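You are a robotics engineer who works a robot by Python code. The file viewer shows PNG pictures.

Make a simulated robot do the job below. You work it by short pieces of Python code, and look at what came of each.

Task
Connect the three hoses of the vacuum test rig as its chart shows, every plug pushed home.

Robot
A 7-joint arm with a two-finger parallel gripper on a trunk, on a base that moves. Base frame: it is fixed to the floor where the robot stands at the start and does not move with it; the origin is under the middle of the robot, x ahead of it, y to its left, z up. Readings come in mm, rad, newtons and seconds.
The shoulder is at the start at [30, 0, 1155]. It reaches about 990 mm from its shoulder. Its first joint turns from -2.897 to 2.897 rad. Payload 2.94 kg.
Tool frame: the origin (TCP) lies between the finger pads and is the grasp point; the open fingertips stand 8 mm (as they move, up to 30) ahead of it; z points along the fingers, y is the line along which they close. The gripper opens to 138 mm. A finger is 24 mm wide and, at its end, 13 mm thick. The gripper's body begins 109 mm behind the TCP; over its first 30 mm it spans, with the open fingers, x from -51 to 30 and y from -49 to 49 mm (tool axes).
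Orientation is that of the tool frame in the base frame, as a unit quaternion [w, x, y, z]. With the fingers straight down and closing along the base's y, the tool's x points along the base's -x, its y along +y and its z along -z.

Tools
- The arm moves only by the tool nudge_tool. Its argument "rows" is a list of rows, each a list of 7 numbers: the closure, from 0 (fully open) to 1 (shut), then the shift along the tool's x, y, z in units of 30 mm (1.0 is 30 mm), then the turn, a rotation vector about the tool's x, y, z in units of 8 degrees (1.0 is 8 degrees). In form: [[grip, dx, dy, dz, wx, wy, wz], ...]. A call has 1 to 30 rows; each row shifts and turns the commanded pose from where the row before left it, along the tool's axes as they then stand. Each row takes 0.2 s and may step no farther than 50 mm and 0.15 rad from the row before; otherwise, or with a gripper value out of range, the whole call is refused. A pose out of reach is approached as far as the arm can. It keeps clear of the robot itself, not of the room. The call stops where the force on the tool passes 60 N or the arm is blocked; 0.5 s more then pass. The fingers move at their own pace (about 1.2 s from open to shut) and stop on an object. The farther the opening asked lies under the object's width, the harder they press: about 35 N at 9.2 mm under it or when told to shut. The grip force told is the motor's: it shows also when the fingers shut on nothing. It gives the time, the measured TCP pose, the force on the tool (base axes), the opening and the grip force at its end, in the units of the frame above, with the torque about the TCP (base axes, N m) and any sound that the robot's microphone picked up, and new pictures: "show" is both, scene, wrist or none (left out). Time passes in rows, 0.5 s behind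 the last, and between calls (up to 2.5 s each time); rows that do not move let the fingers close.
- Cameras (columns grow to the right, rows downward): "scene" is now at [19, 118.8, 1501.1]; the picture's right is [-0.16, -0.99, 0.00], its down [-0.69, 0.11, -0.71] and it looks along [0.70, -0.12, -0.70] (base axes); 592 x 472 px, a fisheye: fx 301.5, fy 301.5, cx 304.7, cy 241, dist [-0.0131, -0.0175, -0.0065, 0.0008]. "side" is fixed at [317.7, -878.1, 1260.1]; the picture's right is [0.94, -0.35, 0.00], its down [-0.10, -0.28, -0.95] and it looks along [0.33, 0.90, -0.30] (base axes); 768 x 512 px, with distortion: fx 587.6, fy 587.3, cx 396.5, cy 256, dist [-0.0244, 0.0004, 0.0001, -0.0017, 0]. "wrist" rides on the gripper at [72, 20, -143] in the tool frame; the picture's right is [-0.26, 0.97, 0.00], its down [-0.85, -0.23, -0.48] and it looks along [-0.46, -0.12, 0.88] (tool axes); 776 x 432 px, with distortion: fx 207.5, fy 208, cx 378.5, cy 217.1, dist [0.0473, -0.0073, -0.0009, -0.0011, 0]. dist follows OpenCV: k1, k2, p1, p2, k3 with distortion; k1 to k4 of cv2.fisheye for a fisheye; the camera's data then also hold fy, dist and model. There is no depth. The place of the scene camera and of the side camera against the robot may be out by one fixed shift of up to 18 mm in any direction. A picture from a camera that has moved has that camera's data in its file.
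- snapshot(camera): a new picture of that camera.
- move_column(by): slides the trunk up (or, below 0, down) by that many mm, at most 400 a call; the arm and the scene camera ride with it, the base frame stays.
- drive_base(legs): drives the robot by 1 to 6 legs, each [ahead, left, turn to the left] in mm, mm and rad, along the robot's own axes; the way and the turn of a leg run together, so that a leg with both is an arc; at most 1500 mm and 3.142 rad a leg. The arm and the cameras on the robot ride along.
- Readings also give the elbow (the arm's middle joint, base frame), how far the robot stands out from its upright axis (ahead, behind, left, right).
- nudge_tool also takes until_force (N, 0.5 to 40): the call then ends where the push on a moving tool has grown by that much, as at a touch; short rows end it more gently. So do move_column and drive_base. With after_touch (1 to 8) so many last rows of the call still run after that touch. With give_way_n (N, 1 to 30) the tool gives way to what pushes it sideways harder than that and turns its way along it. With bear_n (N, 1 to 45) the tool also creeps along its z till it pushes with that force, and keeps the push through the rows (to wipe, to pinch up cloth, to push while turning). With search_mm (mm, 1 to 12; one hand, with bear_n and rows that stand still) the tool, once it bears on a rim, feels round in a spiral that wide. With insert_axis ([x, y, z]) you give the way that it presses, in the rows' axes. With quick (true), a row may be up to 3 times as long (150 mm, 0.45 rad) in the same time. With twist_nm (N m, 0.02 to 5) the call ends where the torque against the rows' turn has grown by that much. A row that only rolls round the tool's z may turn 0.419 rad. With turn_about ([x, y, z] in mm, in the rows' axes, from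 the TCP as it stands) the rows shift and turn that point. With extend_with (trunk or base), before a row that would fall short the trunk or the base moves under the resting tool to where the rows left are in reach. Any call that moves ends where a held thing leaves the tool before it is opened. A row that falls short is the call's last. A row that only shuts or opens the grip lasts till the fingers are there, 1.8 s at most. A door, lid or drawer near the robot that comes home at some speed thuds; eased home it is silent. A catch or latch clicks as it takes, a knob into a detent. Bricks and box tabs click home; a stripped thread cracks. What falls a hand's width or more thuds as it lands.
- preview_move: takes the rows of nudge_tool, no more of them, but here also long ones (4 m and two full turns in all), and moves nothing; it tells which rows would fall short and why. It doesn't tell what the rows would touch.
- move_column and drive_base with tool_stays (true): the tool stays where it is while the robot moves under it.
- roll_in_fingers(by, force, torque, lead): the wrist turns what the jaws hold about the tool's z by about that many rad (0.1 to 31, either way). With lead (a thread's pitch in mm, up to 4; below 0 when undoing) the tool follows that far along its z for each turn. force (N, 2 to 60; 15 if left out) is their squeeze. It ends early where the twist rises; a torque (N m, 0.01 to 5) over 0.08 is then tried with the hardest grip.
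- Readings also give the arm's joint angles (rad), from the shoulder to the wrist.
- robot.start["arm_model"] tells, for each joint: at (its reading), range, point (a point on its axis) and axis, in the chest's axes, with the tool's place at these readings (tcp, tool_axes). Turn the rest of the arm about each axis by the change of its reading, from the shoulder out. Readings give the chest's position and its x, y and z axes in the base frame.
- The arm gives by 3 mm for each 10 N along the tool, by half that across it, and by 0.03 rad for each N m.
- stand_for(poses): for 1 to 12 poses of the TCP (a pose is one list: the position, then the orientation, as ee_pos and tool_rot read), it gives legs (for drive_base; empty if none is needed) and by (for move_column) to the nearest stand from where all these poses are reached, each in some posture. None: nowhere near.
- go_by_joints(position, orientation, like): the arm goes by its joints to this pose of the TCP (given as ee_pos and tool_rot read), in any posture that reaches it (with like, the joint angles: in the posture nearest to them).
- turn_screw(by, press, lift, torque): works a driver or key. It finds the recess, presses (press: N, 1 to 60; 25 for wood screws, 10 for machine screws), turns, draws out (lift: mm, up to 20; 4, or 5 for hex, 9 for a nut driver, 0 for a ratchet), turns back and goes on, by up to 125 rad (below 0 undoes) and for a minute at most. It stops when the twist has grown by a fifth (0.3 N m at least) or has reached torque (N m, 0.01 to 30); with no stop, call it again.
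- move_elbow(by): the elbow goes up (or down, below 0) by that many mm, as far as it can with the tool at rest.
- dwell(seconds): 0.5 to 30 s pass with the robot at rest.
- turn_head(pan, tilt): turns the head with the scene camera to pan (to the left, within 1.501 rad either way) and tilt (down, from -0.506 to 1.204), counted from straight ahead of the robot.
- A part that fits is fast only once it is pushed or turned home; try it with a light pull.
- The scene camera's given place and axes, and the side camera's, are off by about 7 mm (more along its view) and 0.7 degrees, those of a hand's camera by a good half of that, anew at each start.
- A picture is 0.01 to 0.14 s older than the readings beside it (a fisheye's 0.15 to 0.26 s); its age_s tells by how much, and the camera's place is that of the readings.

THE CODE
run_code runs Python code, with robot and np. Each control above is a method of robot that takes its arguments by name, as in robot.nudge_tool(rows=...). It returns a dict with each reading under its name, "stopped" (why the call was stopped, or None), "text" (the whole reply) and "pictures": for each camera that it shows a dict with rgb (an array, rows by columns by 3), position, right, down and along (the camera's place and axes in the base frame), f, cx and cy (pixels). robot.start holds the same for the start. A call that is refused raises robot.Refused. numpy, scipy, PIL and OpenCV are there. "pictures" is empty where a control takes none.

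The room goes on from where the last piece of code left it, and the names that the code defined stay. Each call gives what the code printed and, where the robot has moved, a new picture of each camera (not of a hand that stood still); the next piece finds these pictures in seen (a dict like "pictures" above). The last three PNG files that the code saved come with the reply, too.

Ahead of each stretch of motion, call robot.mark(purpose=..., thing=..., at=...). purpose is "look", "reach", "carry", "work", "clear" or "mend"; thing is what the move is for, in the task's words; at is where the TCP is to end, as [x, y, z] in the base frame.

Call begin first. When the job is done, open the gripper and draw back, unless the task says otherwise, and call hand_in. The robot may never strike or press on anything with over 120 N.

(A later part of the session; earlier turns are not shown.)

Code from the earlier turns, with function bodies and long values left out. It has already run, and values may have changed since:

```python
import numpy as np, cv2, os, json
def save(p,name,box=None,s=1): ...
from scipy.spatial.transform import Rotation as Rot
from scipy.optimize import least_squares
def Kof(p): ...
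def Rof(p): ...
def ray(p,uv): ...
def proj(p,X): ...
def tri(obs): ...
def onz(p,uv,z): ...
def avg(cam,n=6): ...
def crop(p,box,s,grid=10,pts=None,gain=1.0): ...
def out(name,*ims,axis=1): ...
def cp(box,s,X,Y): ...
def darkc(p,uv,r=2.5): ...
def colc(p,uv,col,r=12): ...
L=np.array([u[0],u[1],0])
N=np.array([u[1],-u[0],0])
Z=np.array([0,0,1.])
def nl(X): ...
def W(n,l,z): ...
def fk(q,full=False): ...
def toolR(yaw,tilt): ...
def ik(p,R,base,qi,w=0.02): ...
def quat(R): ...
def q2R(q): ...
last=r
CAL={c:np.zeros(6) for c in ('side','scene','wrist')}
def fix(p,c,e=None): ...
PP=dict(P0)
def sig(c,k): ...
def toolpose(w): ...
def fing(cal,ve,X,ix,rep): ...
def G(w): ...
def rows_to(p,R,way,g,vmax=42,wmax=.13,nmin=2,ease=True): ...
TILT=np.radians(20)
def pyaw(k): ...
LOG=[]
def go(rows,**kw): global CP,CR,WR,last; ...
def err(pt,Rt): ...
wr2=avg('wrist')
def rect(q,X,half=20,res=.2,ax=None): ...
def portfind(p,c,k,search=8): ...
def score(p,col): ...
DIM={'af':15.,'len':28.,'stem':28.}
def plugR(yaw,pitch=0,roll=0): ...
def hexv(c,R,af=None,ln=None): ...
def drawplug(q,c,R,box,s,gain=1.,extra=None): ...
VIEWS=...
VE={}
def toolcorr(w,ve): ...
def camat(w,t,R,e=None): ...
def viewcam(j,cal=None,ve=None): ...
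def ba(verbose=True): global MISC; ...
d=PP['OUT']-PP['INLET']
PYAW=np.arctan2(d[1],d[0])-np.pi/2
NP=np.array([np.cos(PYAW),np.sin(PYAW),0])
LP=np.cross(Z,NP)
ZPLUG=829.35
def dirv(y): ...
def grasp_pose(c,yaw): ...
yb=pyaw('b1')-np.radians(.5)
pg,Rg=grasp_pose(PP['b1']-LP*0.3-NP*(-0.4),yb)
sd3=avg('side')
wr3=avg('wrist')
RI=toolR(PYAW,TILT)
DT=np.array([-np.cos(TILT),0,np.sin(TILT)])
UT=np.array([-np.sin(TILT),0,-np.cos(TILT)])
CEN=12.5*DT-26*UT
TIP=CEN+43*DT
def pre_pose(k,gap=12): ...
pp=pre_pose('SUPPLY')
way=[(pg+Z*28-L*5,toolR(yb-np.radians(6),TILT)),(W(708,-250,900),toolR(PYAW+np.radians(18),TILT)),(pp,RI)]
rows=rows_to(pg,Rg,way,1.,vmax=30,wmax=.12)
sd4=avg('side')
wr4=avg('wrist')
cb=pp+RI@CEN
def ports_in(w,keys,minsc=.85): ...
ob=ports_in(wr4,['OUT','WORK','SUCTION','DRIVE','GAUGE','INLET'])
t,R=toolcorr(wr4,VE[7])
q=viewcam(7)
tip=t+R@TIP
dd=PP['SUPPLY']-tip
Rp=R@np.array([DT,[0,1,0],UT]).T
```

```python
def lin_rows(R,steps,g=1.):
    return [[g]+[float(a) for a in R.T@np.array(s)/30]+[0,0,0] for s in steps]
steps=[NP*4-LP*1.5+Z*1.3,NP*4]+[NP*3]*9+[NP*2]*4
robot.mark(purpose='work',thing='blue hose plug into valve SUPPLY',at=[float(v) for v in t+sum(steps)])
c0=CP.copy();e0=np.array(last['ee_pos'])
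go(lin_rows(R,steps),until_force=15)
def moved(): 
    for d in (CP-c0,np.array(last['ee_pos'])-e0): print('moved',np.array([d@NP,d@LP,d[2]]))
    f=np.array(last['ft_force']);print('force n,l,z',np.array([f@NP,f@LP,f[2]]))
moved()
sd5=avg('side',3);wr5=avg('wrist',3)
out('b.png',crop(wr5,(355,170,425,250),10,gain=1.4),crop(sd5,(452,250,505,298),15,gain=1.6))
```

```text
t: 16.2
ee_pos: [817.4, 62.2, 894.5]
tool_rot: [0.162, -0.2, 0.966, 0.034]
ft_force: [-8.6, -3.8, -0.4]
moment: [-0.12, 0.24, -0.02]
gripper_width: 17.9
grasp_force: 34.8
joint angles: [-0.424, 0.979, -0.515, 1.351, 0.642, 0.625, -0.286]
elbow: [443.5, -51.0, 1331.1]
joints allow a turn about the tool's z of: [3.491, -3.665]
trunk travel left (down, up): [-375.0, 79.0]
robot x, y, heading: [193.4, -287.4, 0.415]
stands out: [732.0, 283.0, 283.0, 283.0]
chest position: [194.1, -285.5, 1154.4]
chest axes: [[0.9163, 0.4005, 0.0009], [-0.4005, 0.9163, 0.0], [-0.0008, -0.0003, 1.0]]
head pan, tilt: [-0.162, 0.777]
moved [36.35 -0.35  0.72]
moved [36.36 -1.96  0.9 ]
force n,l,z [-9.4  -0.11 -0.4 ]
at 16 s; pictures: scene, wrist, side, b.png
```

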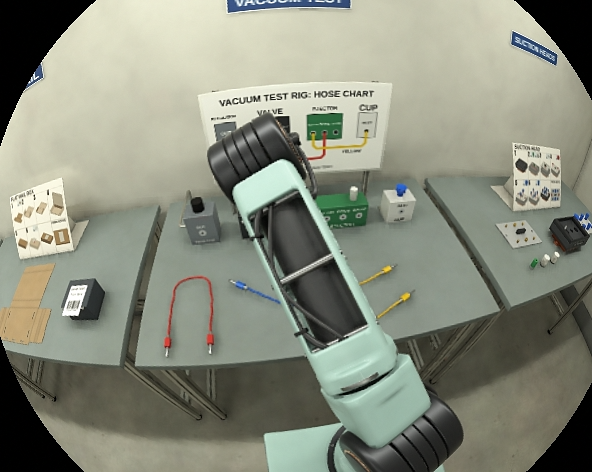

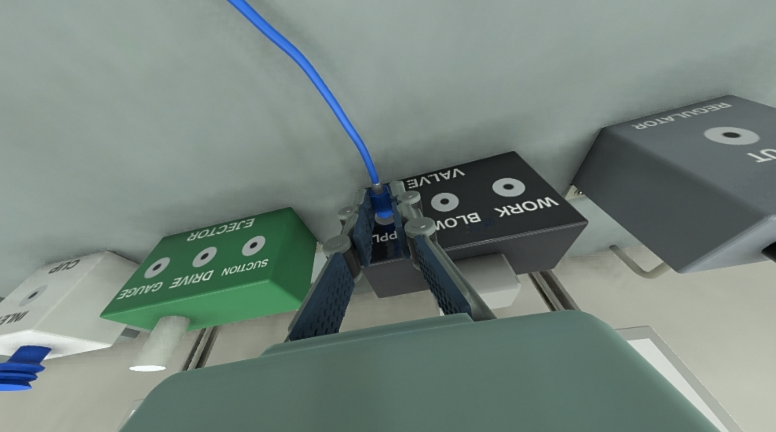

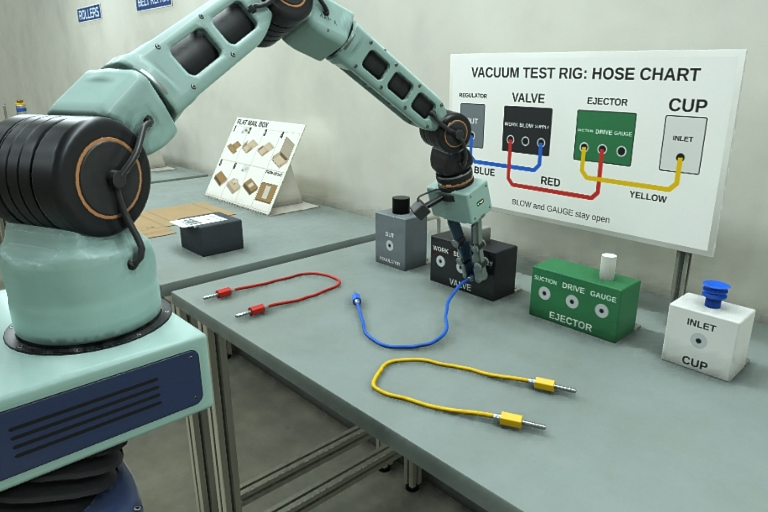

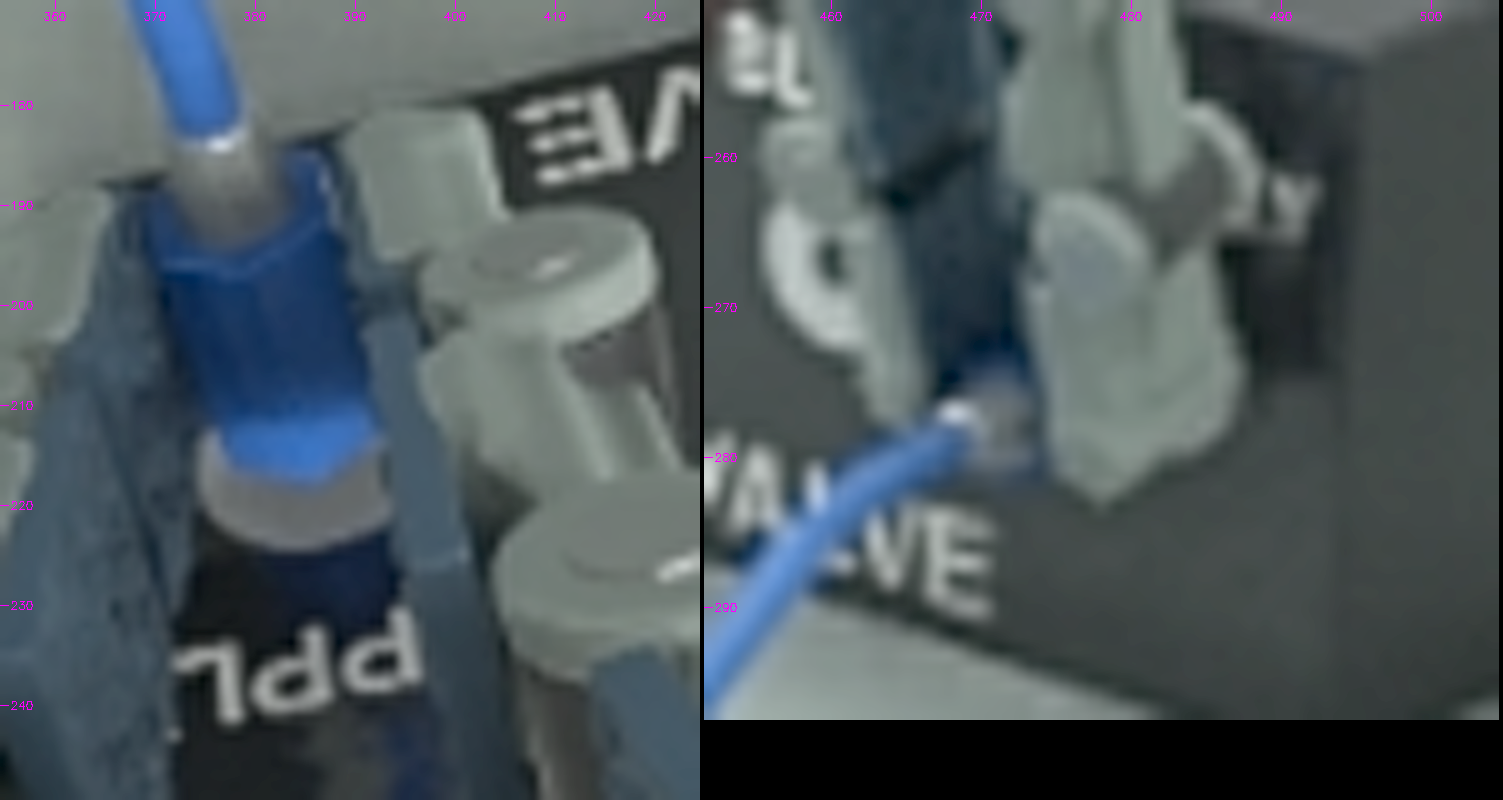

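```python
def locate(w,keys,extra={},quiet=True,prior=None):
    """tool pose from port rings in a wrist picture"""
    ob=dict(extra)
    for k in keys:
        uv0=proj(fix(w,'wrist'),PP[k])
        if not(8<uv0[0]<768 and 8<uv0[1]<424): continue
        uv,s,d,im=portfind(w,'wrist',k)
        if s>.88: ob[k]=uv
    ks=list(ob);X=np.array([PP[k] for k in ks]).reshape(-1,3);U=np.array([ob[k] for k in ks]).reshape(-1,2)
    def f(v):
        e=(proj(camat(w,*toolcorr(w,v)),X).reshape(-1,2)-U).ravel()/.15 if len(ks) else []
        return np.r_[e,(v-np.r_[-.8,1.3,-.3,0,0,0])/np.r_[[1.2]*3,[.0012]*3]]
    s=least_squares(f,np.zeros(6),x_scale=[1,1,1,.001,.001,.001],loss='soft_l1',f_scale=2)
    print('locate',ks,'res px',(s.fun[:-6]*.15).round(1),'ve',s.x[:3],np.degrees(s.x[3:]))
    return toolcorr(w,s.x)
def rel(t,R,k):
    dd=t+R@TIP-PP[k];ax=R@DT
    print('tip depth,l,z',np.array([dd@NP,dd@LP,dd[2]]),'axis yaw,pitch(up)',np.degrees([ax@LP,ax[2]]));return np.array([dd@NP,dd@LP,dd[2]])
t,R=locate(wr5,['OUT','WORK','BLOW','SUCTION','DRIVE','GAUGE','INLET']);rel(t,R,'SUPPLY')
print(last['stopped'])
```

```text
locate ['OUT', 'WORK', 'BLOW', 'SUCTION', 'DRIVE', 'GAUGE', 'INLET'] res px [ 0.   0.1  0.  -0.  -0.1 -0.1  0.  -0.   0.  -0.   0.  -0.1 -0.   0.1] ve [-1.42  0.46 -0.21] [ 0.04  0.02 -0.08]
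tip depth,l,z [24.44 -0.08 -0.69] axis yaw,pitch(up) [ 0.22 -0.76]
None
at 16 s; pictures: none, as the robot has not moved
```

```python
def push_rows(dists,pitch_deg,dz=0.,dl=0.,g=1.):
    tot=sum(dists);rows=[]
    for d in dists:
        f=d/tot;s=DT*d+UT*dz*f+np.array([0,dl*f,0])
        rows.append([g]+[float(a) for a in s/30]+[0,float(-pitch_deg*f/8),0])
    return rows
FRONT=[float(a) for a in CEN+13*DT]
c0=CP.copy();e0=np.array(last['ee_pos'])
robot.mark(purpose='work',thing='blue hose plug pushed home in valve SUPPLY',at=[float(v) for v in t+NP*5.5])
go(push_rows([1.5]*10,1.8,dz=.4),until_force=20,turn_about=FRONT);moved()
sd5=avg('side',3);wr5=avg('wrist',3)
t,R=locate(wr5,['OUT','WORK','BLOW','SUCTION','DRIVE','GAUGE','INLET']);rel(t,R,'SUPPLY')
out('b.png',crop(wr5,(355,170,425,250),10,gain=1.4),crop(sd5,(452,250,505,298),15,gain=1.6))
```

```text
t: 18.5
ee_pos: [827.1, 65.9, 893.2]
tool_rot: [0.171, -0.199, 0.964, 0.037]
ft_force: [-20.1, -8.6, -0.9]
moment: [-0.17, 0.47, -0.06]
gripper_width: 17.9
grasp_force: 34.5
joint angles: [-0.412, 0.998, -0.506, 1.323, 0.646, 0.614, -0.284]
elbow: [447.9, -52.8, 1323.7]
joints allow a turn about the tool's z of: [3.491, -3.665]
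trunk travel left (down, up): [-375.0, 79.0]
robot x, y, heading: [193.3, -287.4, 0.415]
stands out: [741.0, 283.0, 283.0, 283.0]
chest position: [192.6, -286.1, 1156.0]
chest axes: [[0.9163, 0.4005, 0.0019], [-0.4005, 0.9163, 0.0], [-0.0018, -0.0008, 1.0]]
head pan, tilt: [-0.162, 0.777]
heard: snap
moved [ 8.07  0.7  -3.39]
moved [10.37 -0.41 -1.3 ]
force n,l,z [-21.86   0.    -0.9 ]
locate ['WORK', 'BLOW', 'SUCTION', 'DRIVE', 'GAUGE'] res px [ 0.   0.  -0.1 -0.   0.   0.   0.   0.  -0.   0. ] ve [-0.26  0.24  0.56] [-0.02 -0.01  0.02]
tip depth,l,z [33.9  -0.   -2.45] axis yaw,pitch(up) [0.18 0.13]
at 19 s; pictures: scene, wrist, side, b.png
```

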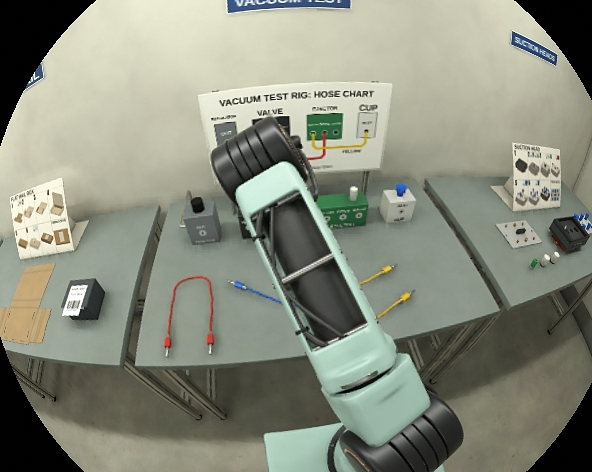

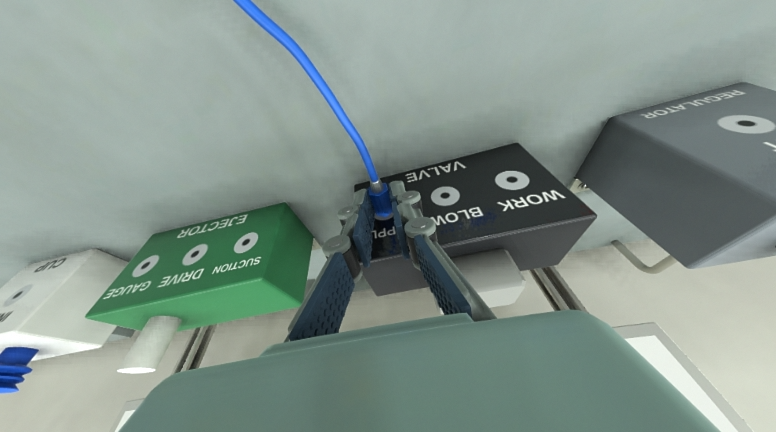

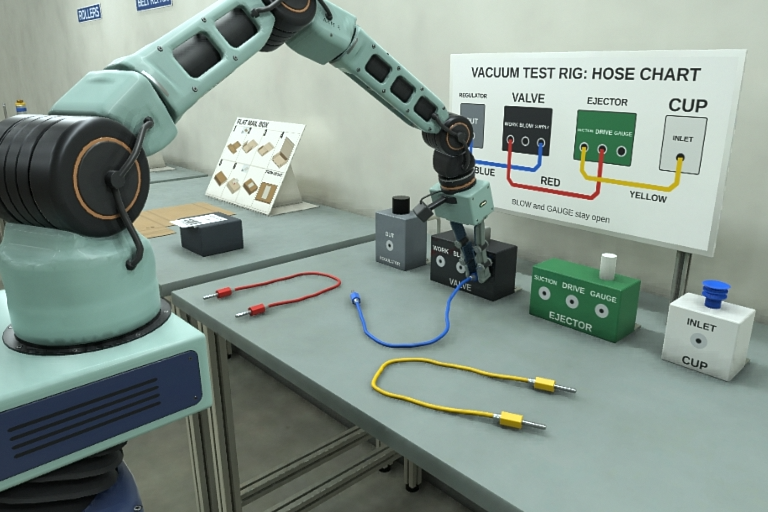

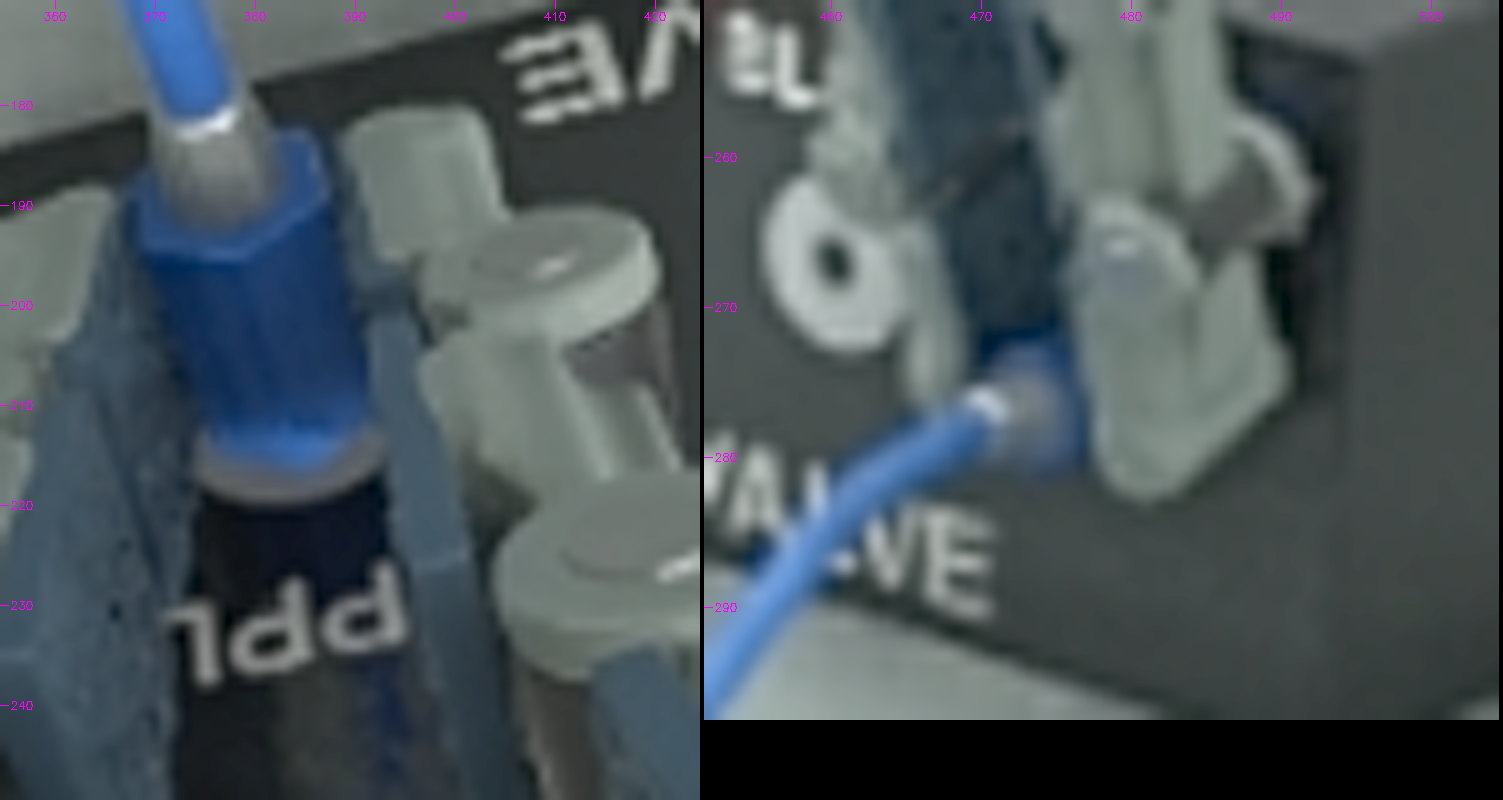

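```python
c0=CP.copy();e0=np.array(last['ee_pos'])
robot.mark(purpose='work',thing='light pull on the blue hose plug in SUPPLY',at=[float(v) for v in t-NP*1])
go(push_rows([-5,-5,-4,-2.5],-2.2)+[[1,0,0,0,0,0,0]]*2,turn_about=FRONT);moved()
sd5=avg('side',3);wr5=avg('wrist',3);sc5=avg('scene',3)
t,R=locate(wr5,['OUT','WORK','BLOW','SUCTION','DRIVE','GAUGE','INLET']);rel(t,R,'SUPPLY')
out('b.png',crop(wr5,(355,170,425,250),10,gain=1.4),crop(sd5,(452,250,505,298),15,gain=1.6))
out('a.png',crop(sd5,(335,280,385,330),14),crop(sc5,(220,265,280,315),14))
```

```text
t: 19.8
ee_pos: [826.4, 65.2, 894.2]
tool_rot: [0.171, -0.199, 0.964, 0.037]
ft_force: [10.2, 4.8, -7.0]
mean force: [9.09, 4.85, -7.04]
moment: [0.07, -0.11, 0.01]
gripper_width: 17.9
grasp_force: 35.1
joint angles: [-0.415, 0.983, -0.504, 1.344, 0.644, 0.604, -0.288]
elbow: [446.9, -50.7, 1328.4]
joints allow a turn about the tool's z of: [3.491, -3.665]
trunk travel left (down, up): [-375.0, 79.0]
robot x, y, heading: [193.5, -287.4, 0.415]
stands out: [741.0, 283.0, 283.0, 283.0]
chest position: [193.9, -284.3, 1155.3]
chest axes: [[0.9163, 0.4004, -0.0019], [-0.4004, 0.9163, -0.0001], [0.0017, 0.0009, 1.0]]
head pan, tilt: [-0.162, 0.777]
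moved [-0.22 -0.08  0.62]
moved [-0.92 -0.37  1.  ]
force n,l,z [11.27  0.4  -7.  ]
locate ['WORK', 'BLOW', 'SUCTION', 'DRIVE', 'GAUGE'] res px [ 0.   0.  -0.1 -0.1  0.1  0.   0.   0.  -0.   0. ] ve [-0.3   0.32  0.55] [-0.06 -0.03  0.03]
tip depth,l,z [33.7  -0.03 -1.79] axis yaw,pitch(up) [0.18 0.18]
at 20 s; pictures: scene, wrist, side, b.png, a.png
```

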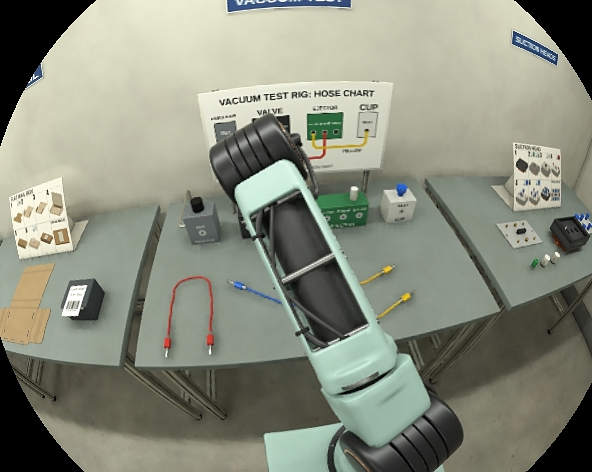

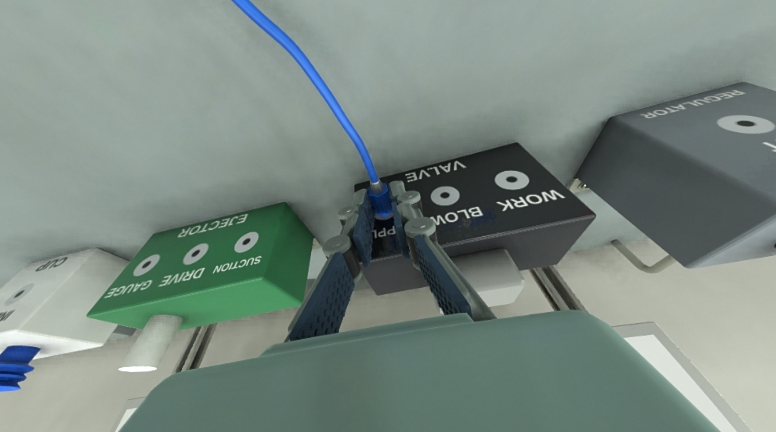

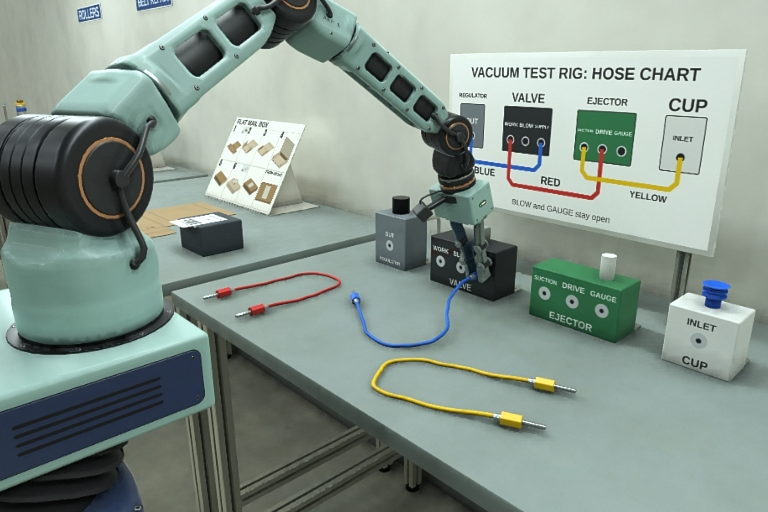

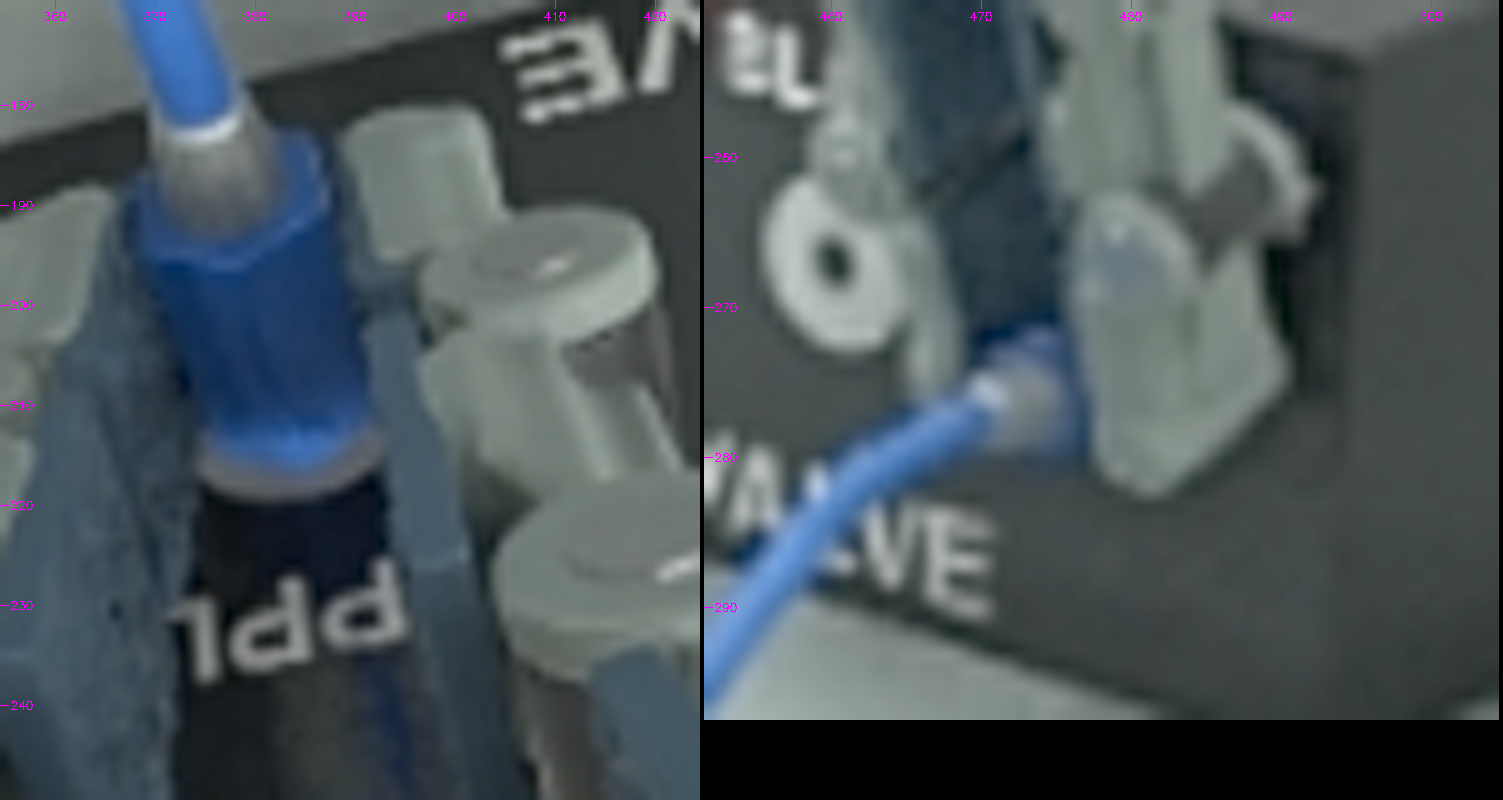

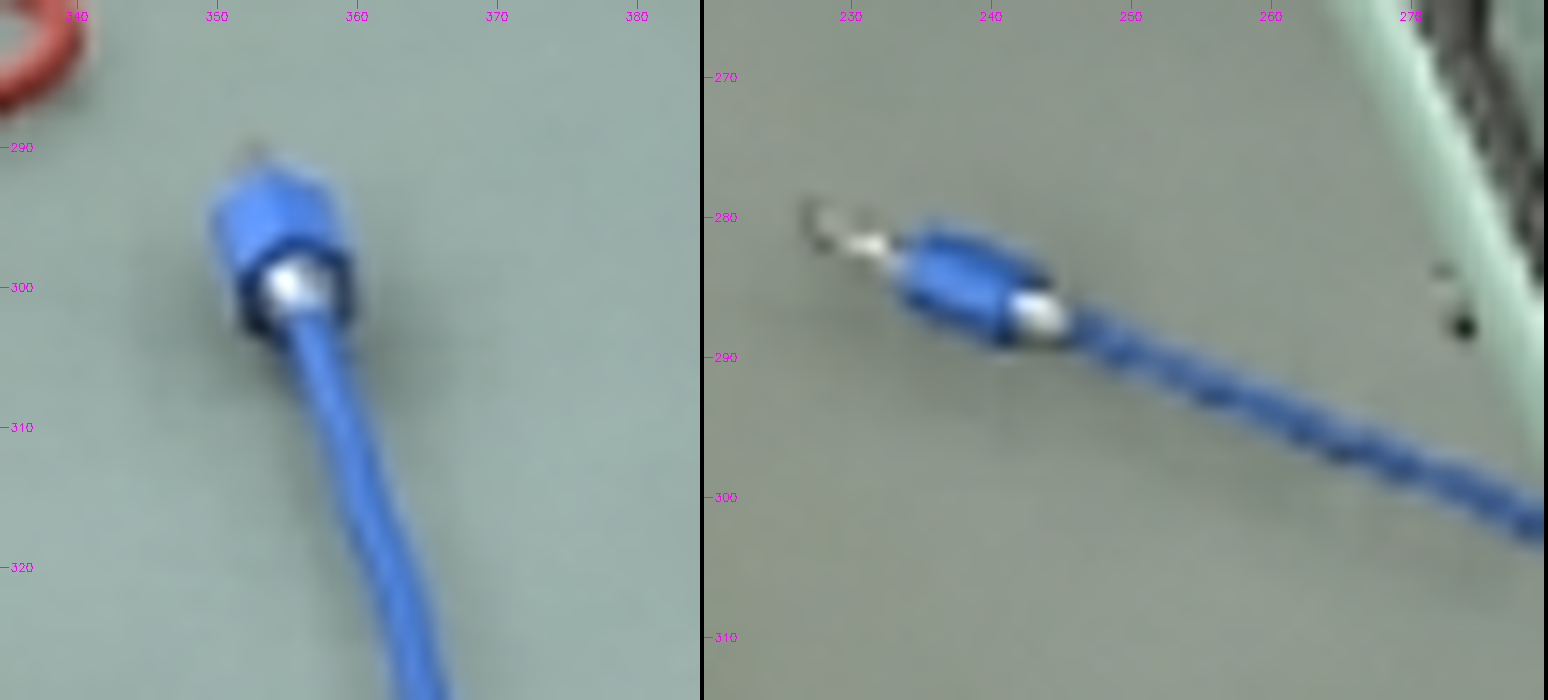

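```python
def plug_on_table(obs):
    """obs: list of (camera, centre px, tip px)"""
    cs=[];ts=[]
    for q,a,b in obs:
        c=onz(q,a,829.45);tp=onz(q,b,829.2);cs.append(c);ts.append(tp);print('  ',nl(c),nl(tp),np.linalg.norm(tp-c).round(1),np.degrees(np.arctan2(*(tp-c)[[1,0]])).round(1))
    c=np.mean(cs,0);d=np.mean(ts,0)-c;return c,np.arctan2(d[1],d[0])
SCE=lambda p:fix(p,'scene',CAL['scene']+VE[3])
c,yw=plug_on_table([(fix(sd5,'side'),(354.6,297.8),(352.8,290.2)),(SCE(sc5),(238.5,285),(227,279.7))]);print(nl(c),np.degrees(yw))
def leave_to(t,R,pg,Rg,mid=None,g=36,**kw):
    up=t-R[:,2]*32
    way=[(up,R)]+(mid or [])+[(pg,Rg)]
    return rows_to(t,R,way,G(g),**kw)
pg,Rg=grasp_pose(c,yw);pa=pg+Z*45
tc=t-NP*5+Z*1.5
rows=leave_to(tc,R,pa,Rg,mid=[(W(690,-205,935),toolR((PYAW+yw)/2,TILT))],vmax=36)
print(len(rows),robot.preview_move(rows=rows)['text'])
robot.mark(purpose='clear',thing='blue hose plug in valve SUPPLY',at=[float(v) for v in tc-R[:,2]*32])
go([[G(36),0,0,0,0,0,0]])
robot.mark(purpose='reach',thing='second blue hose plug',at=[float(v) for v in pg])
go(rows);err(pa,Rg)
sd6=avg('side',4);wr6=avg('wrist',4)
t,R=locate(wr6,['OUT','WORK','BLOW'])
out('a.png',drawplug(camat(wr6,t,R),c,plugR(yw),np.array([345,135,415,210]),12),crop(sd6,(452,250,505,298),12,gain=1.4))
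```

```text
[ 608.41 -120.12  829.45] [632.25 -86.1  829.2 ] 41.5 78.6
   [ 608.65 -120.38  829.45] [632.84 -86.74 829.2 ] 41.4 77.9
[ 608.53 -120.25  829.45] 78.23802749938808
11 every row is in reach
t: 21.6
ee_pos: [826.1, 65.5, 894.5]
tool_rot: [0.171, -0.199, 0.964, 0.037]
ft_force: [-1.4, -0.2, 0.2]
mean force: [-0.81, -0.52, -0.39]
moment: [-0.02, 0.04, 0.03]
gripper_width: 35.5
grasp_force: 0.1
joint angles: [-0.414, 0.988, -0.503, 1.335, 0.642, 0.607, -0.284]
elbow: [450.4, -49.1, 1329.7]
joints allow a turn about the tool's z of: [3.491, -3.665]
trunk travel left (down, up): [-375.0, 78.0]
robot x, y, heading: [193.4, -287.4, 0.415]
stands out: [741.0, 283.0, 283.0, 283.0]
chest position: [193.6, -284.6, 1155.2]
chest axes: [[0.9163, 0.4005, 0.0001], [-0.4005, 0.9163, 0.0], [-0.0001, 0.0, 1.0]]
head pan, tilt: [-0.162, 0.777]
t: 24.3
ee_pos: [605.1, 122.0, 903.0]
tool_rot: [0.132, -0.62, 0.766, 0.108]
ft_force: [-0.1, 0.2, 0.3]
moment: [0.03, -0.03, 0.02]
gripper_width: 35.5
grasp_force: 0.2
joint angles: [-0.309, 0.648, -0.033, 1.871, 0.602, 0.419, -1.194]
elbow: [405.0, -111.6, 1423.2]
joints allow a turn about the tool's z of: [4.538, -3.142]
trunk travel left (down, up): [-375.0, 78.0]
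robot x, y, heading: [193.4, -287.4, 0.415]
stands out: [577.0, 283.0, 283.0, 283.0]
chest position: [192.7, -284.4, 1155.6]
chest axes: [[0.9163, 0.4005, 0.0001], [-0.4005, 0.9163, 0.0], [-0.0001, 0.0, 1.0]]
head pan, tilt: [-0.162, 0.777]
pos err (n,l,z) [ 1.26 -2.78  3.02] rot err deg [-0.16  0.21  0.01] ee-cam [-2.35  0.93  1.24]
locate ['OUT', 'WORK', 'BLOW'] res px [-0. -0.  0.  0. -0. -0.] ve [-0.35  1.51  0.51] [-0.   -0.01 -0.  ]
at 24 s; pictures: scene, wrist, side, a.png
```

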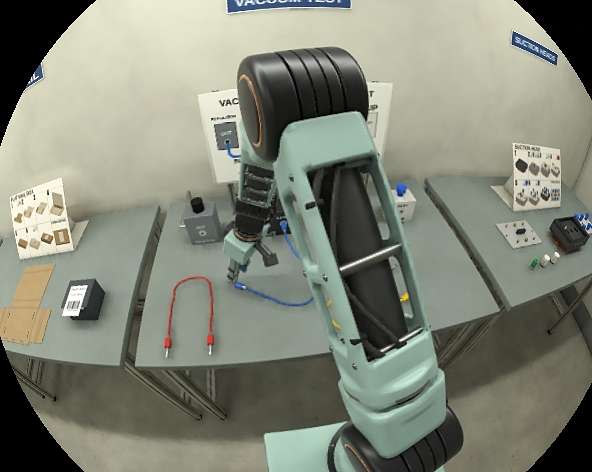

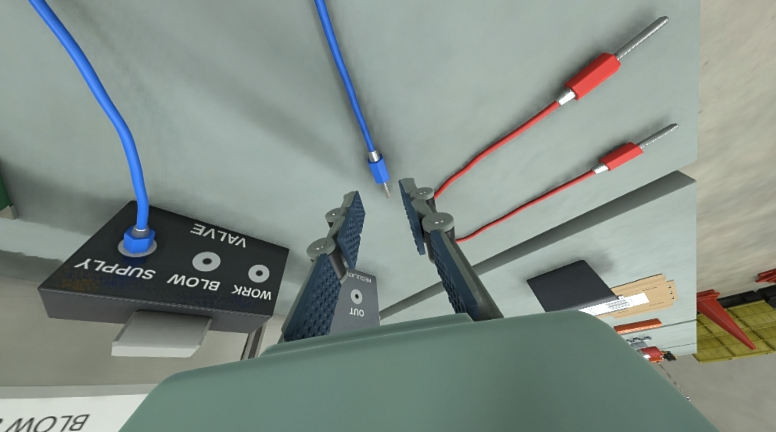

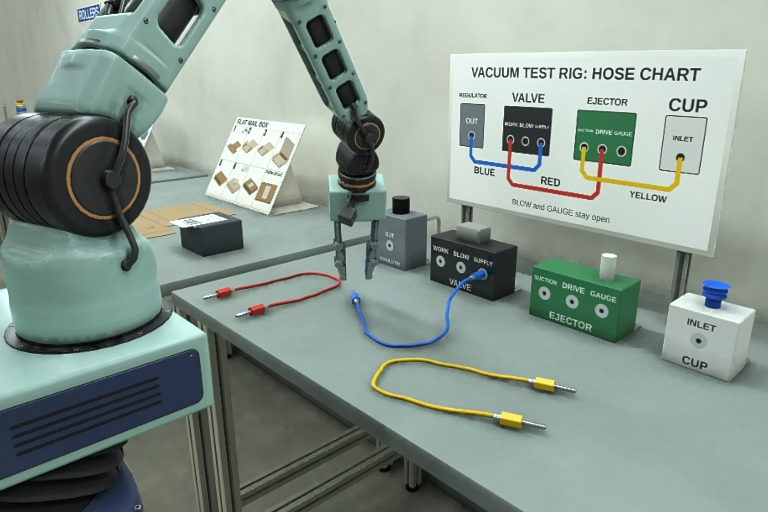

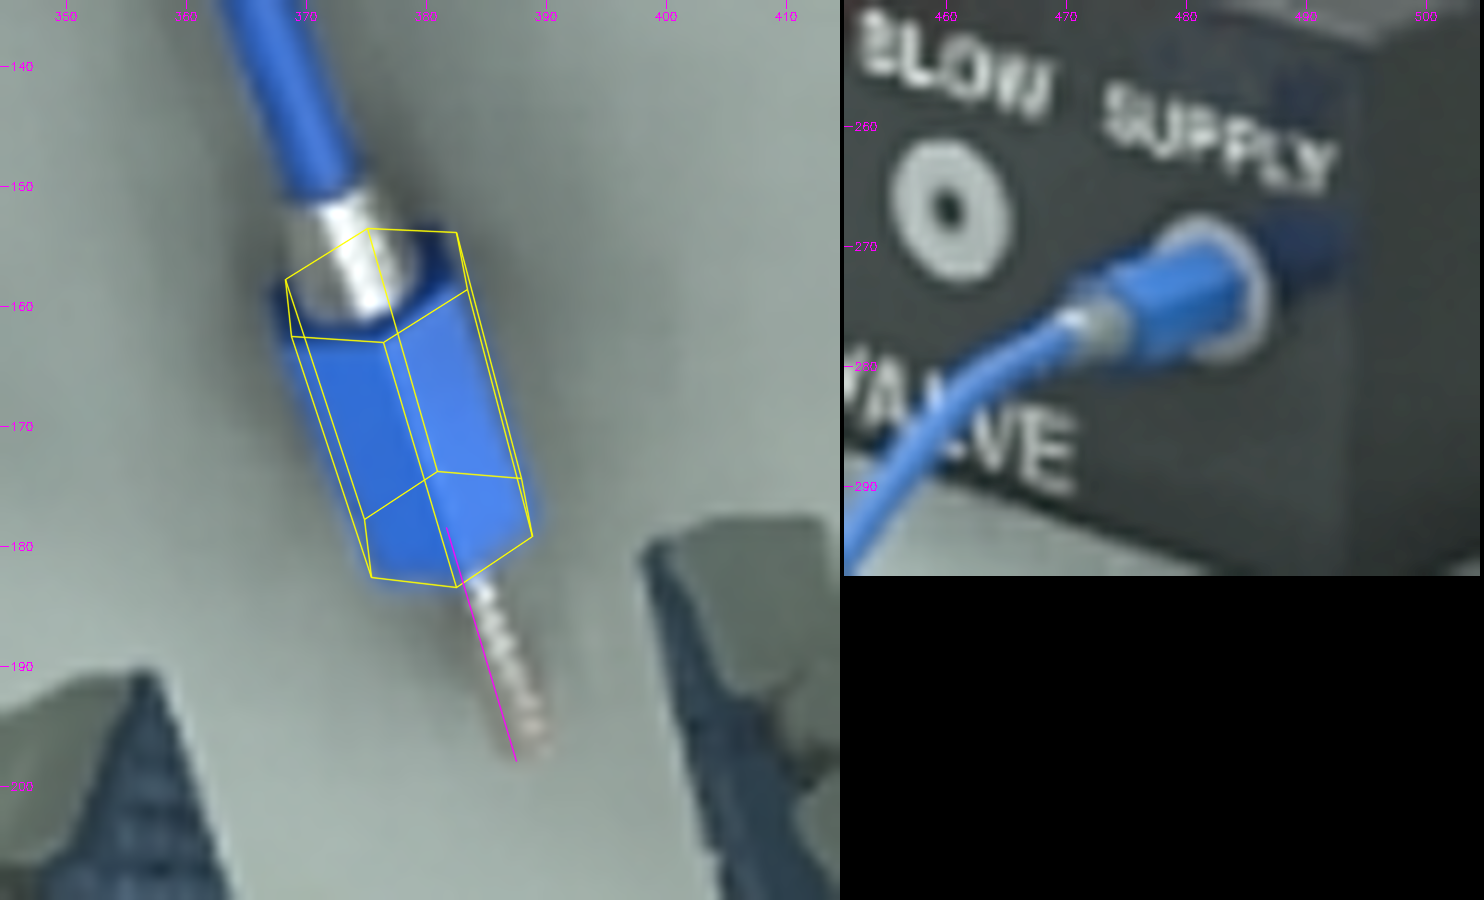

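```python
BACK=13.5;DOWN=25.0
CEN=BACK*DT-DOWN*UT;TIP=CEN+43*DT;FRONT=[float(a) for a in CEN+13*DT]
def grasp_pose(c,yaw): return np.array([c[0],c[1],ZPLUG])-BACK*dirv(yaw)+Z*DOWN,toolR(yaw,TILT)
def grab(t,R,c,yw,name):
    global pg,Rg
    pg,Rg=grasp_pose(c,yw);print('descent',nl(pg-t))
    rows=rows_to(t,R,[(pg+Z*16,Rg),(pg,Rg)],G(36),vmax=18)+[[G(36),0,0,0,0,0,0],[1,0,0,0,0,0,0]]
    robot.mark(purpose='reach',thing=name,at=[float(v) for v in pg])
    go(rows);err(pg,Rg)
    w=avg('wrist',3)
    return w,drawplug(camat(w,pg,Rg),pg+Rg@CEN,Rg@np.array([DT,[0,1,0],UT]).T,np.array([350,170,420,240]),11,gain=1.3)
im0=drawplug(fix(sd6,'side'),PP['SUPPLY']-13*NP,plugR(PYAW),np.array([460,258,500,292]),16,gain=1.3)
yw+=np.radians(1.2)
wr7,im=grab(t,R,c,yw,'second blue hose plug')
out('a.png',im,im0)
```

```text
descent [ -1.9    0.28 -49.52]
t: 26.3
ee_pos: [601.8, 122.6, 853.1]
tool_rot: [0.131, -0.628, 0.759, 0.112]
ft_force: [-0.9, -0.3, 0.7]
mean force: [-0.1, 0.18, -0.27]
moment: [-0.01, 0.03, -0.01]
gripper_width: 18.3
grasp_force: 35.0
joint angles: [-0.234, 0.754, 0.059, 1.866, 0.632, 0.316, -1.283]
elbow: [437.6, -106.9, 1396.5]
joints allow a turn about the tool's z of: [4.712, -3.142]
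trunk travel left (down, up): [-375.0, 78.0]
robot x, y, heading: [193.4, -287.4, 0.415]
stands out: [572.0, 283.0, 283.0, 283.0]
chest position: [192.8, -284.3, 1155.6]
chest axes: [[0.9163, 0.4005, 0.0], [-0.4005, 0.9163, 0.0], [0.0, 0.0, 1.0]]
head pan, tilt: [-0.162, 0.777]
pos err (n,l,z) [-1.24  0.83 -0.21] rot err deg [-0.25  0.06  0.09] ee-cam [-1.58  0.39  1.68]
at 26 s; pictures: scene, wrist, side, a.png
```

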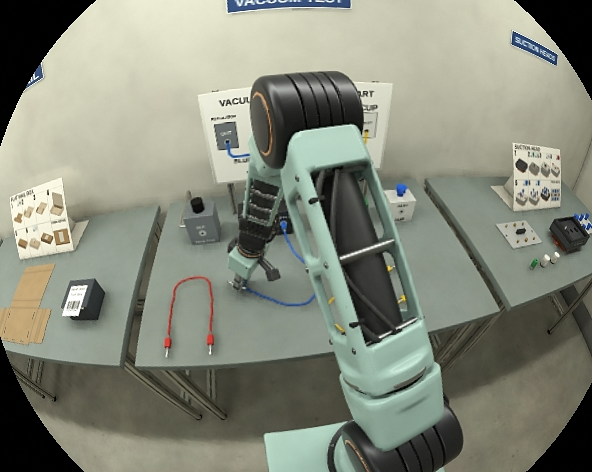

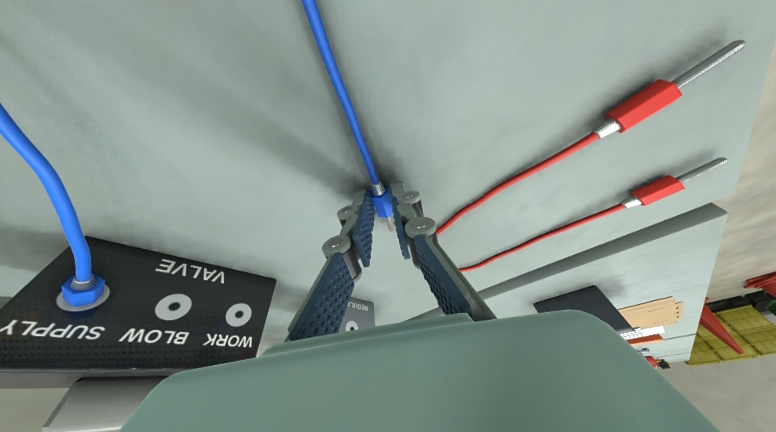

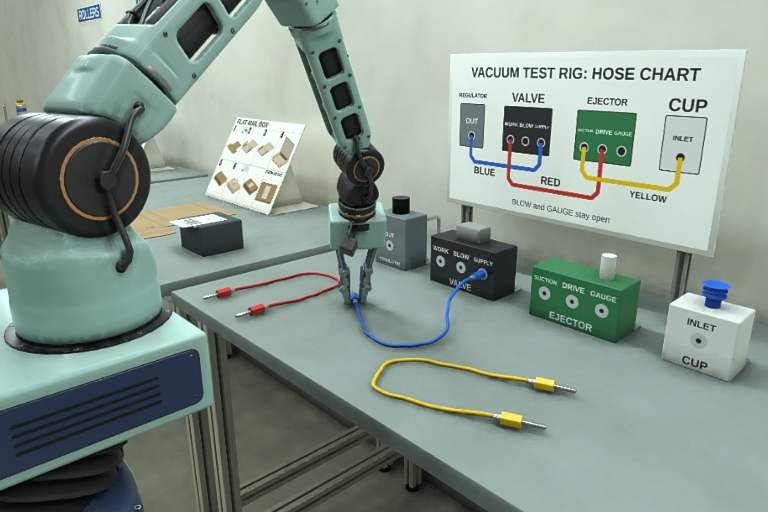

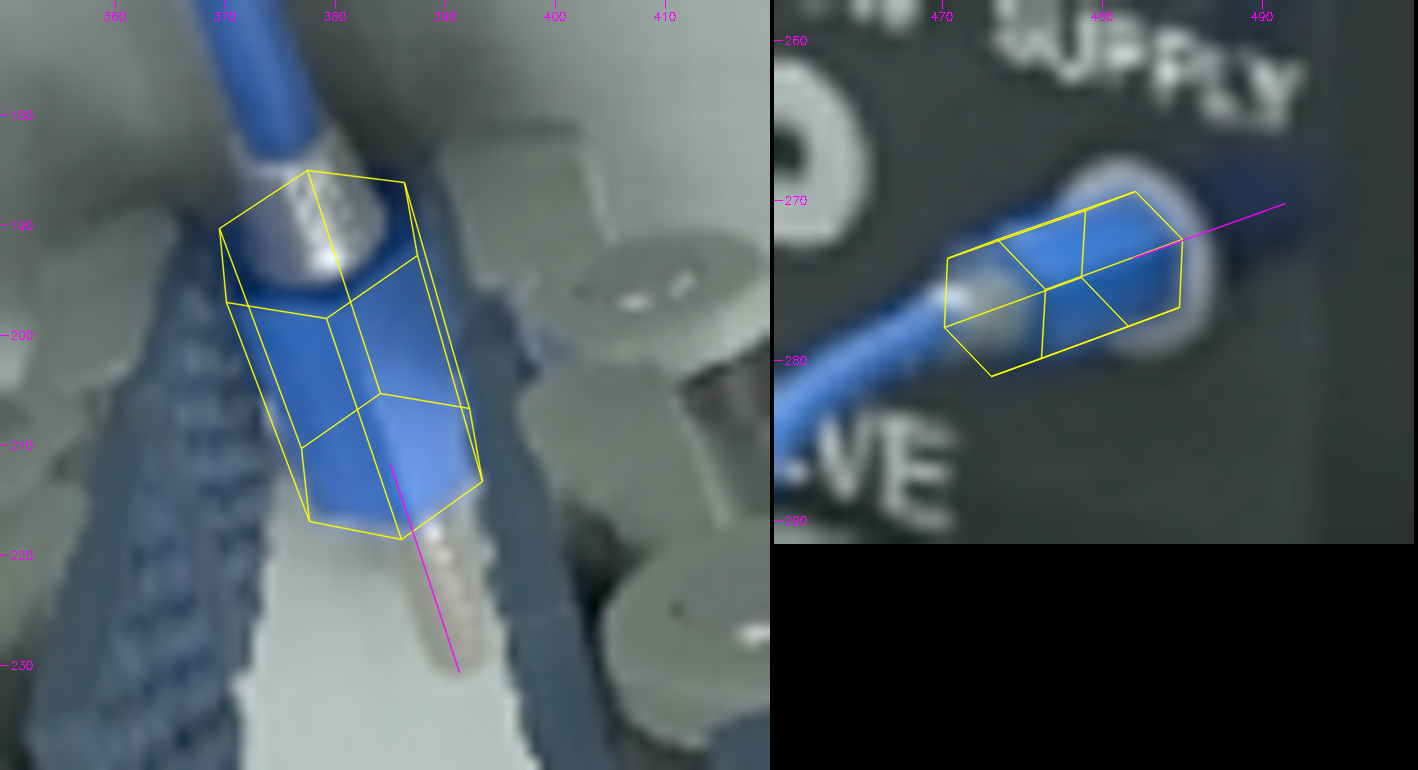

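```python
def look_port(k,keys,hole_guess=None):
    global t,R,wrp,sdp
    sdp=avg('side',4);wrp=avg('wrist',4)
    q=camat(wrp,*locate(wrp,keys));uv=darkc(wrp,proj(q,PP[k]) if hole_guess is None else hole_guess,4.2);print('hole',uv,'pred',proj(q,PP[k]))
    t,R=locate(wrp,keys,extra={k:uv});d=rel(t,R,k)
    Rp=R@np.array([DT,[0,1,0],UT]).T;u,v=proj(fix(sdp,'side'),PP[k]).round().astype(int)
    out('a.png',drawplug(camat(wrp,t,R),t+R@CEN,Rp,np.array([365,190,415,250]),13,gain=1.4,extra=PP[k]),drawplug(fix(sdp,'side'),t+R@CEN,Rp,np.array([u-36,v-18,u+12,v+26]),17,gain=1.5,extra=PP[k]))
    return d
pp=pre_pose('OUT');print(nl(pp))
way=[(pg+Z*26+N*6,toolR(yw-np.radians(4),TILT)),(W(690,-32,900),toolR(PYAW+np.radians(12),TILT)),(pp,RI)]
rows=rows_to(pg,Rg,way,1.,vmax=30,wmax=.12);print(len(rows),robot.preview_move(rows=rows)['text'])
robot.mark(purpose='carry',thing='blue hose plug to regulator OUT',at=[float(v) for v in pp])
go(rows);err(pp,RI)
d=look_port('OUT',['WORK','BLOW','SUCTION','DRIVE','GAUGE'])
```

```text
[737.45  -5.5  894.38]
11 every row is in reach
t: 29.0
ee_pos: [678.3, 292.8, 894.2]
tool_rot: [0.165, -0.197, 0.966, 0.035]
ft_force: [1.0, 0.5, 0.1]
moment: [0.02, 0.01, 0.02]
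gripper_width: 18.3
grasp_force: 34.5
joint angles: [-0.874, 1.164, -0.707, 1.063, 0.623, 0.808, 0.264]
elbow: [336.0, 47.4, 1272.8]
joints allow a turn about the tool's z of: [2.967, -4.014]
trunk travel left (down, up): [-375.0, 78.0]
robot x, y, heading: [193.3, -287.4, 0.415]
stands out: [696.0, 283.0, 382.0, 283.0]
chest position: [191.6, -284.7, 1155.0]
chest axes: [[0.9163, 0.4005, 0.0], [-0.4005, 0.9163, 0.0], [0.0, 0.0, 1.0]]
head pan, tilt: [-0.162, 0.777]
pos err (n,l,z) [-0.34 -0.55 -0.53] rot err deg [-0.02  0.39  0.05] ee-cam [-1.68  2.72  0.23]
locate ['WORK', 'BLOW', 'SUCTION', 'DRIVE'] res px [-0.   0.   0.  -0.   0.1 -0.  -0.   0. ] ve [-0.65  0.63  0.25] [-0.02 -0.01 -0.01]
hole [393.59 238.  ] pred [393.21 238.21]
locate ['OUT', 'WORK', 'BLOW', 'SUCTION', 'DRIVE'] res px [-0.1  0.1  0.  -0.   0.  -0.1  0.  -0.  -0.1  0.1] ve [-0.05  0.49 -0.02] [-0.03 -0.02 -0.05]
tip depth,l,z [-12.51   0.15  -0.73] axis yaw,pitch(up) [-0.04 -0.38]
at 29 s; pictures: scene, wrist, side, a.png
```

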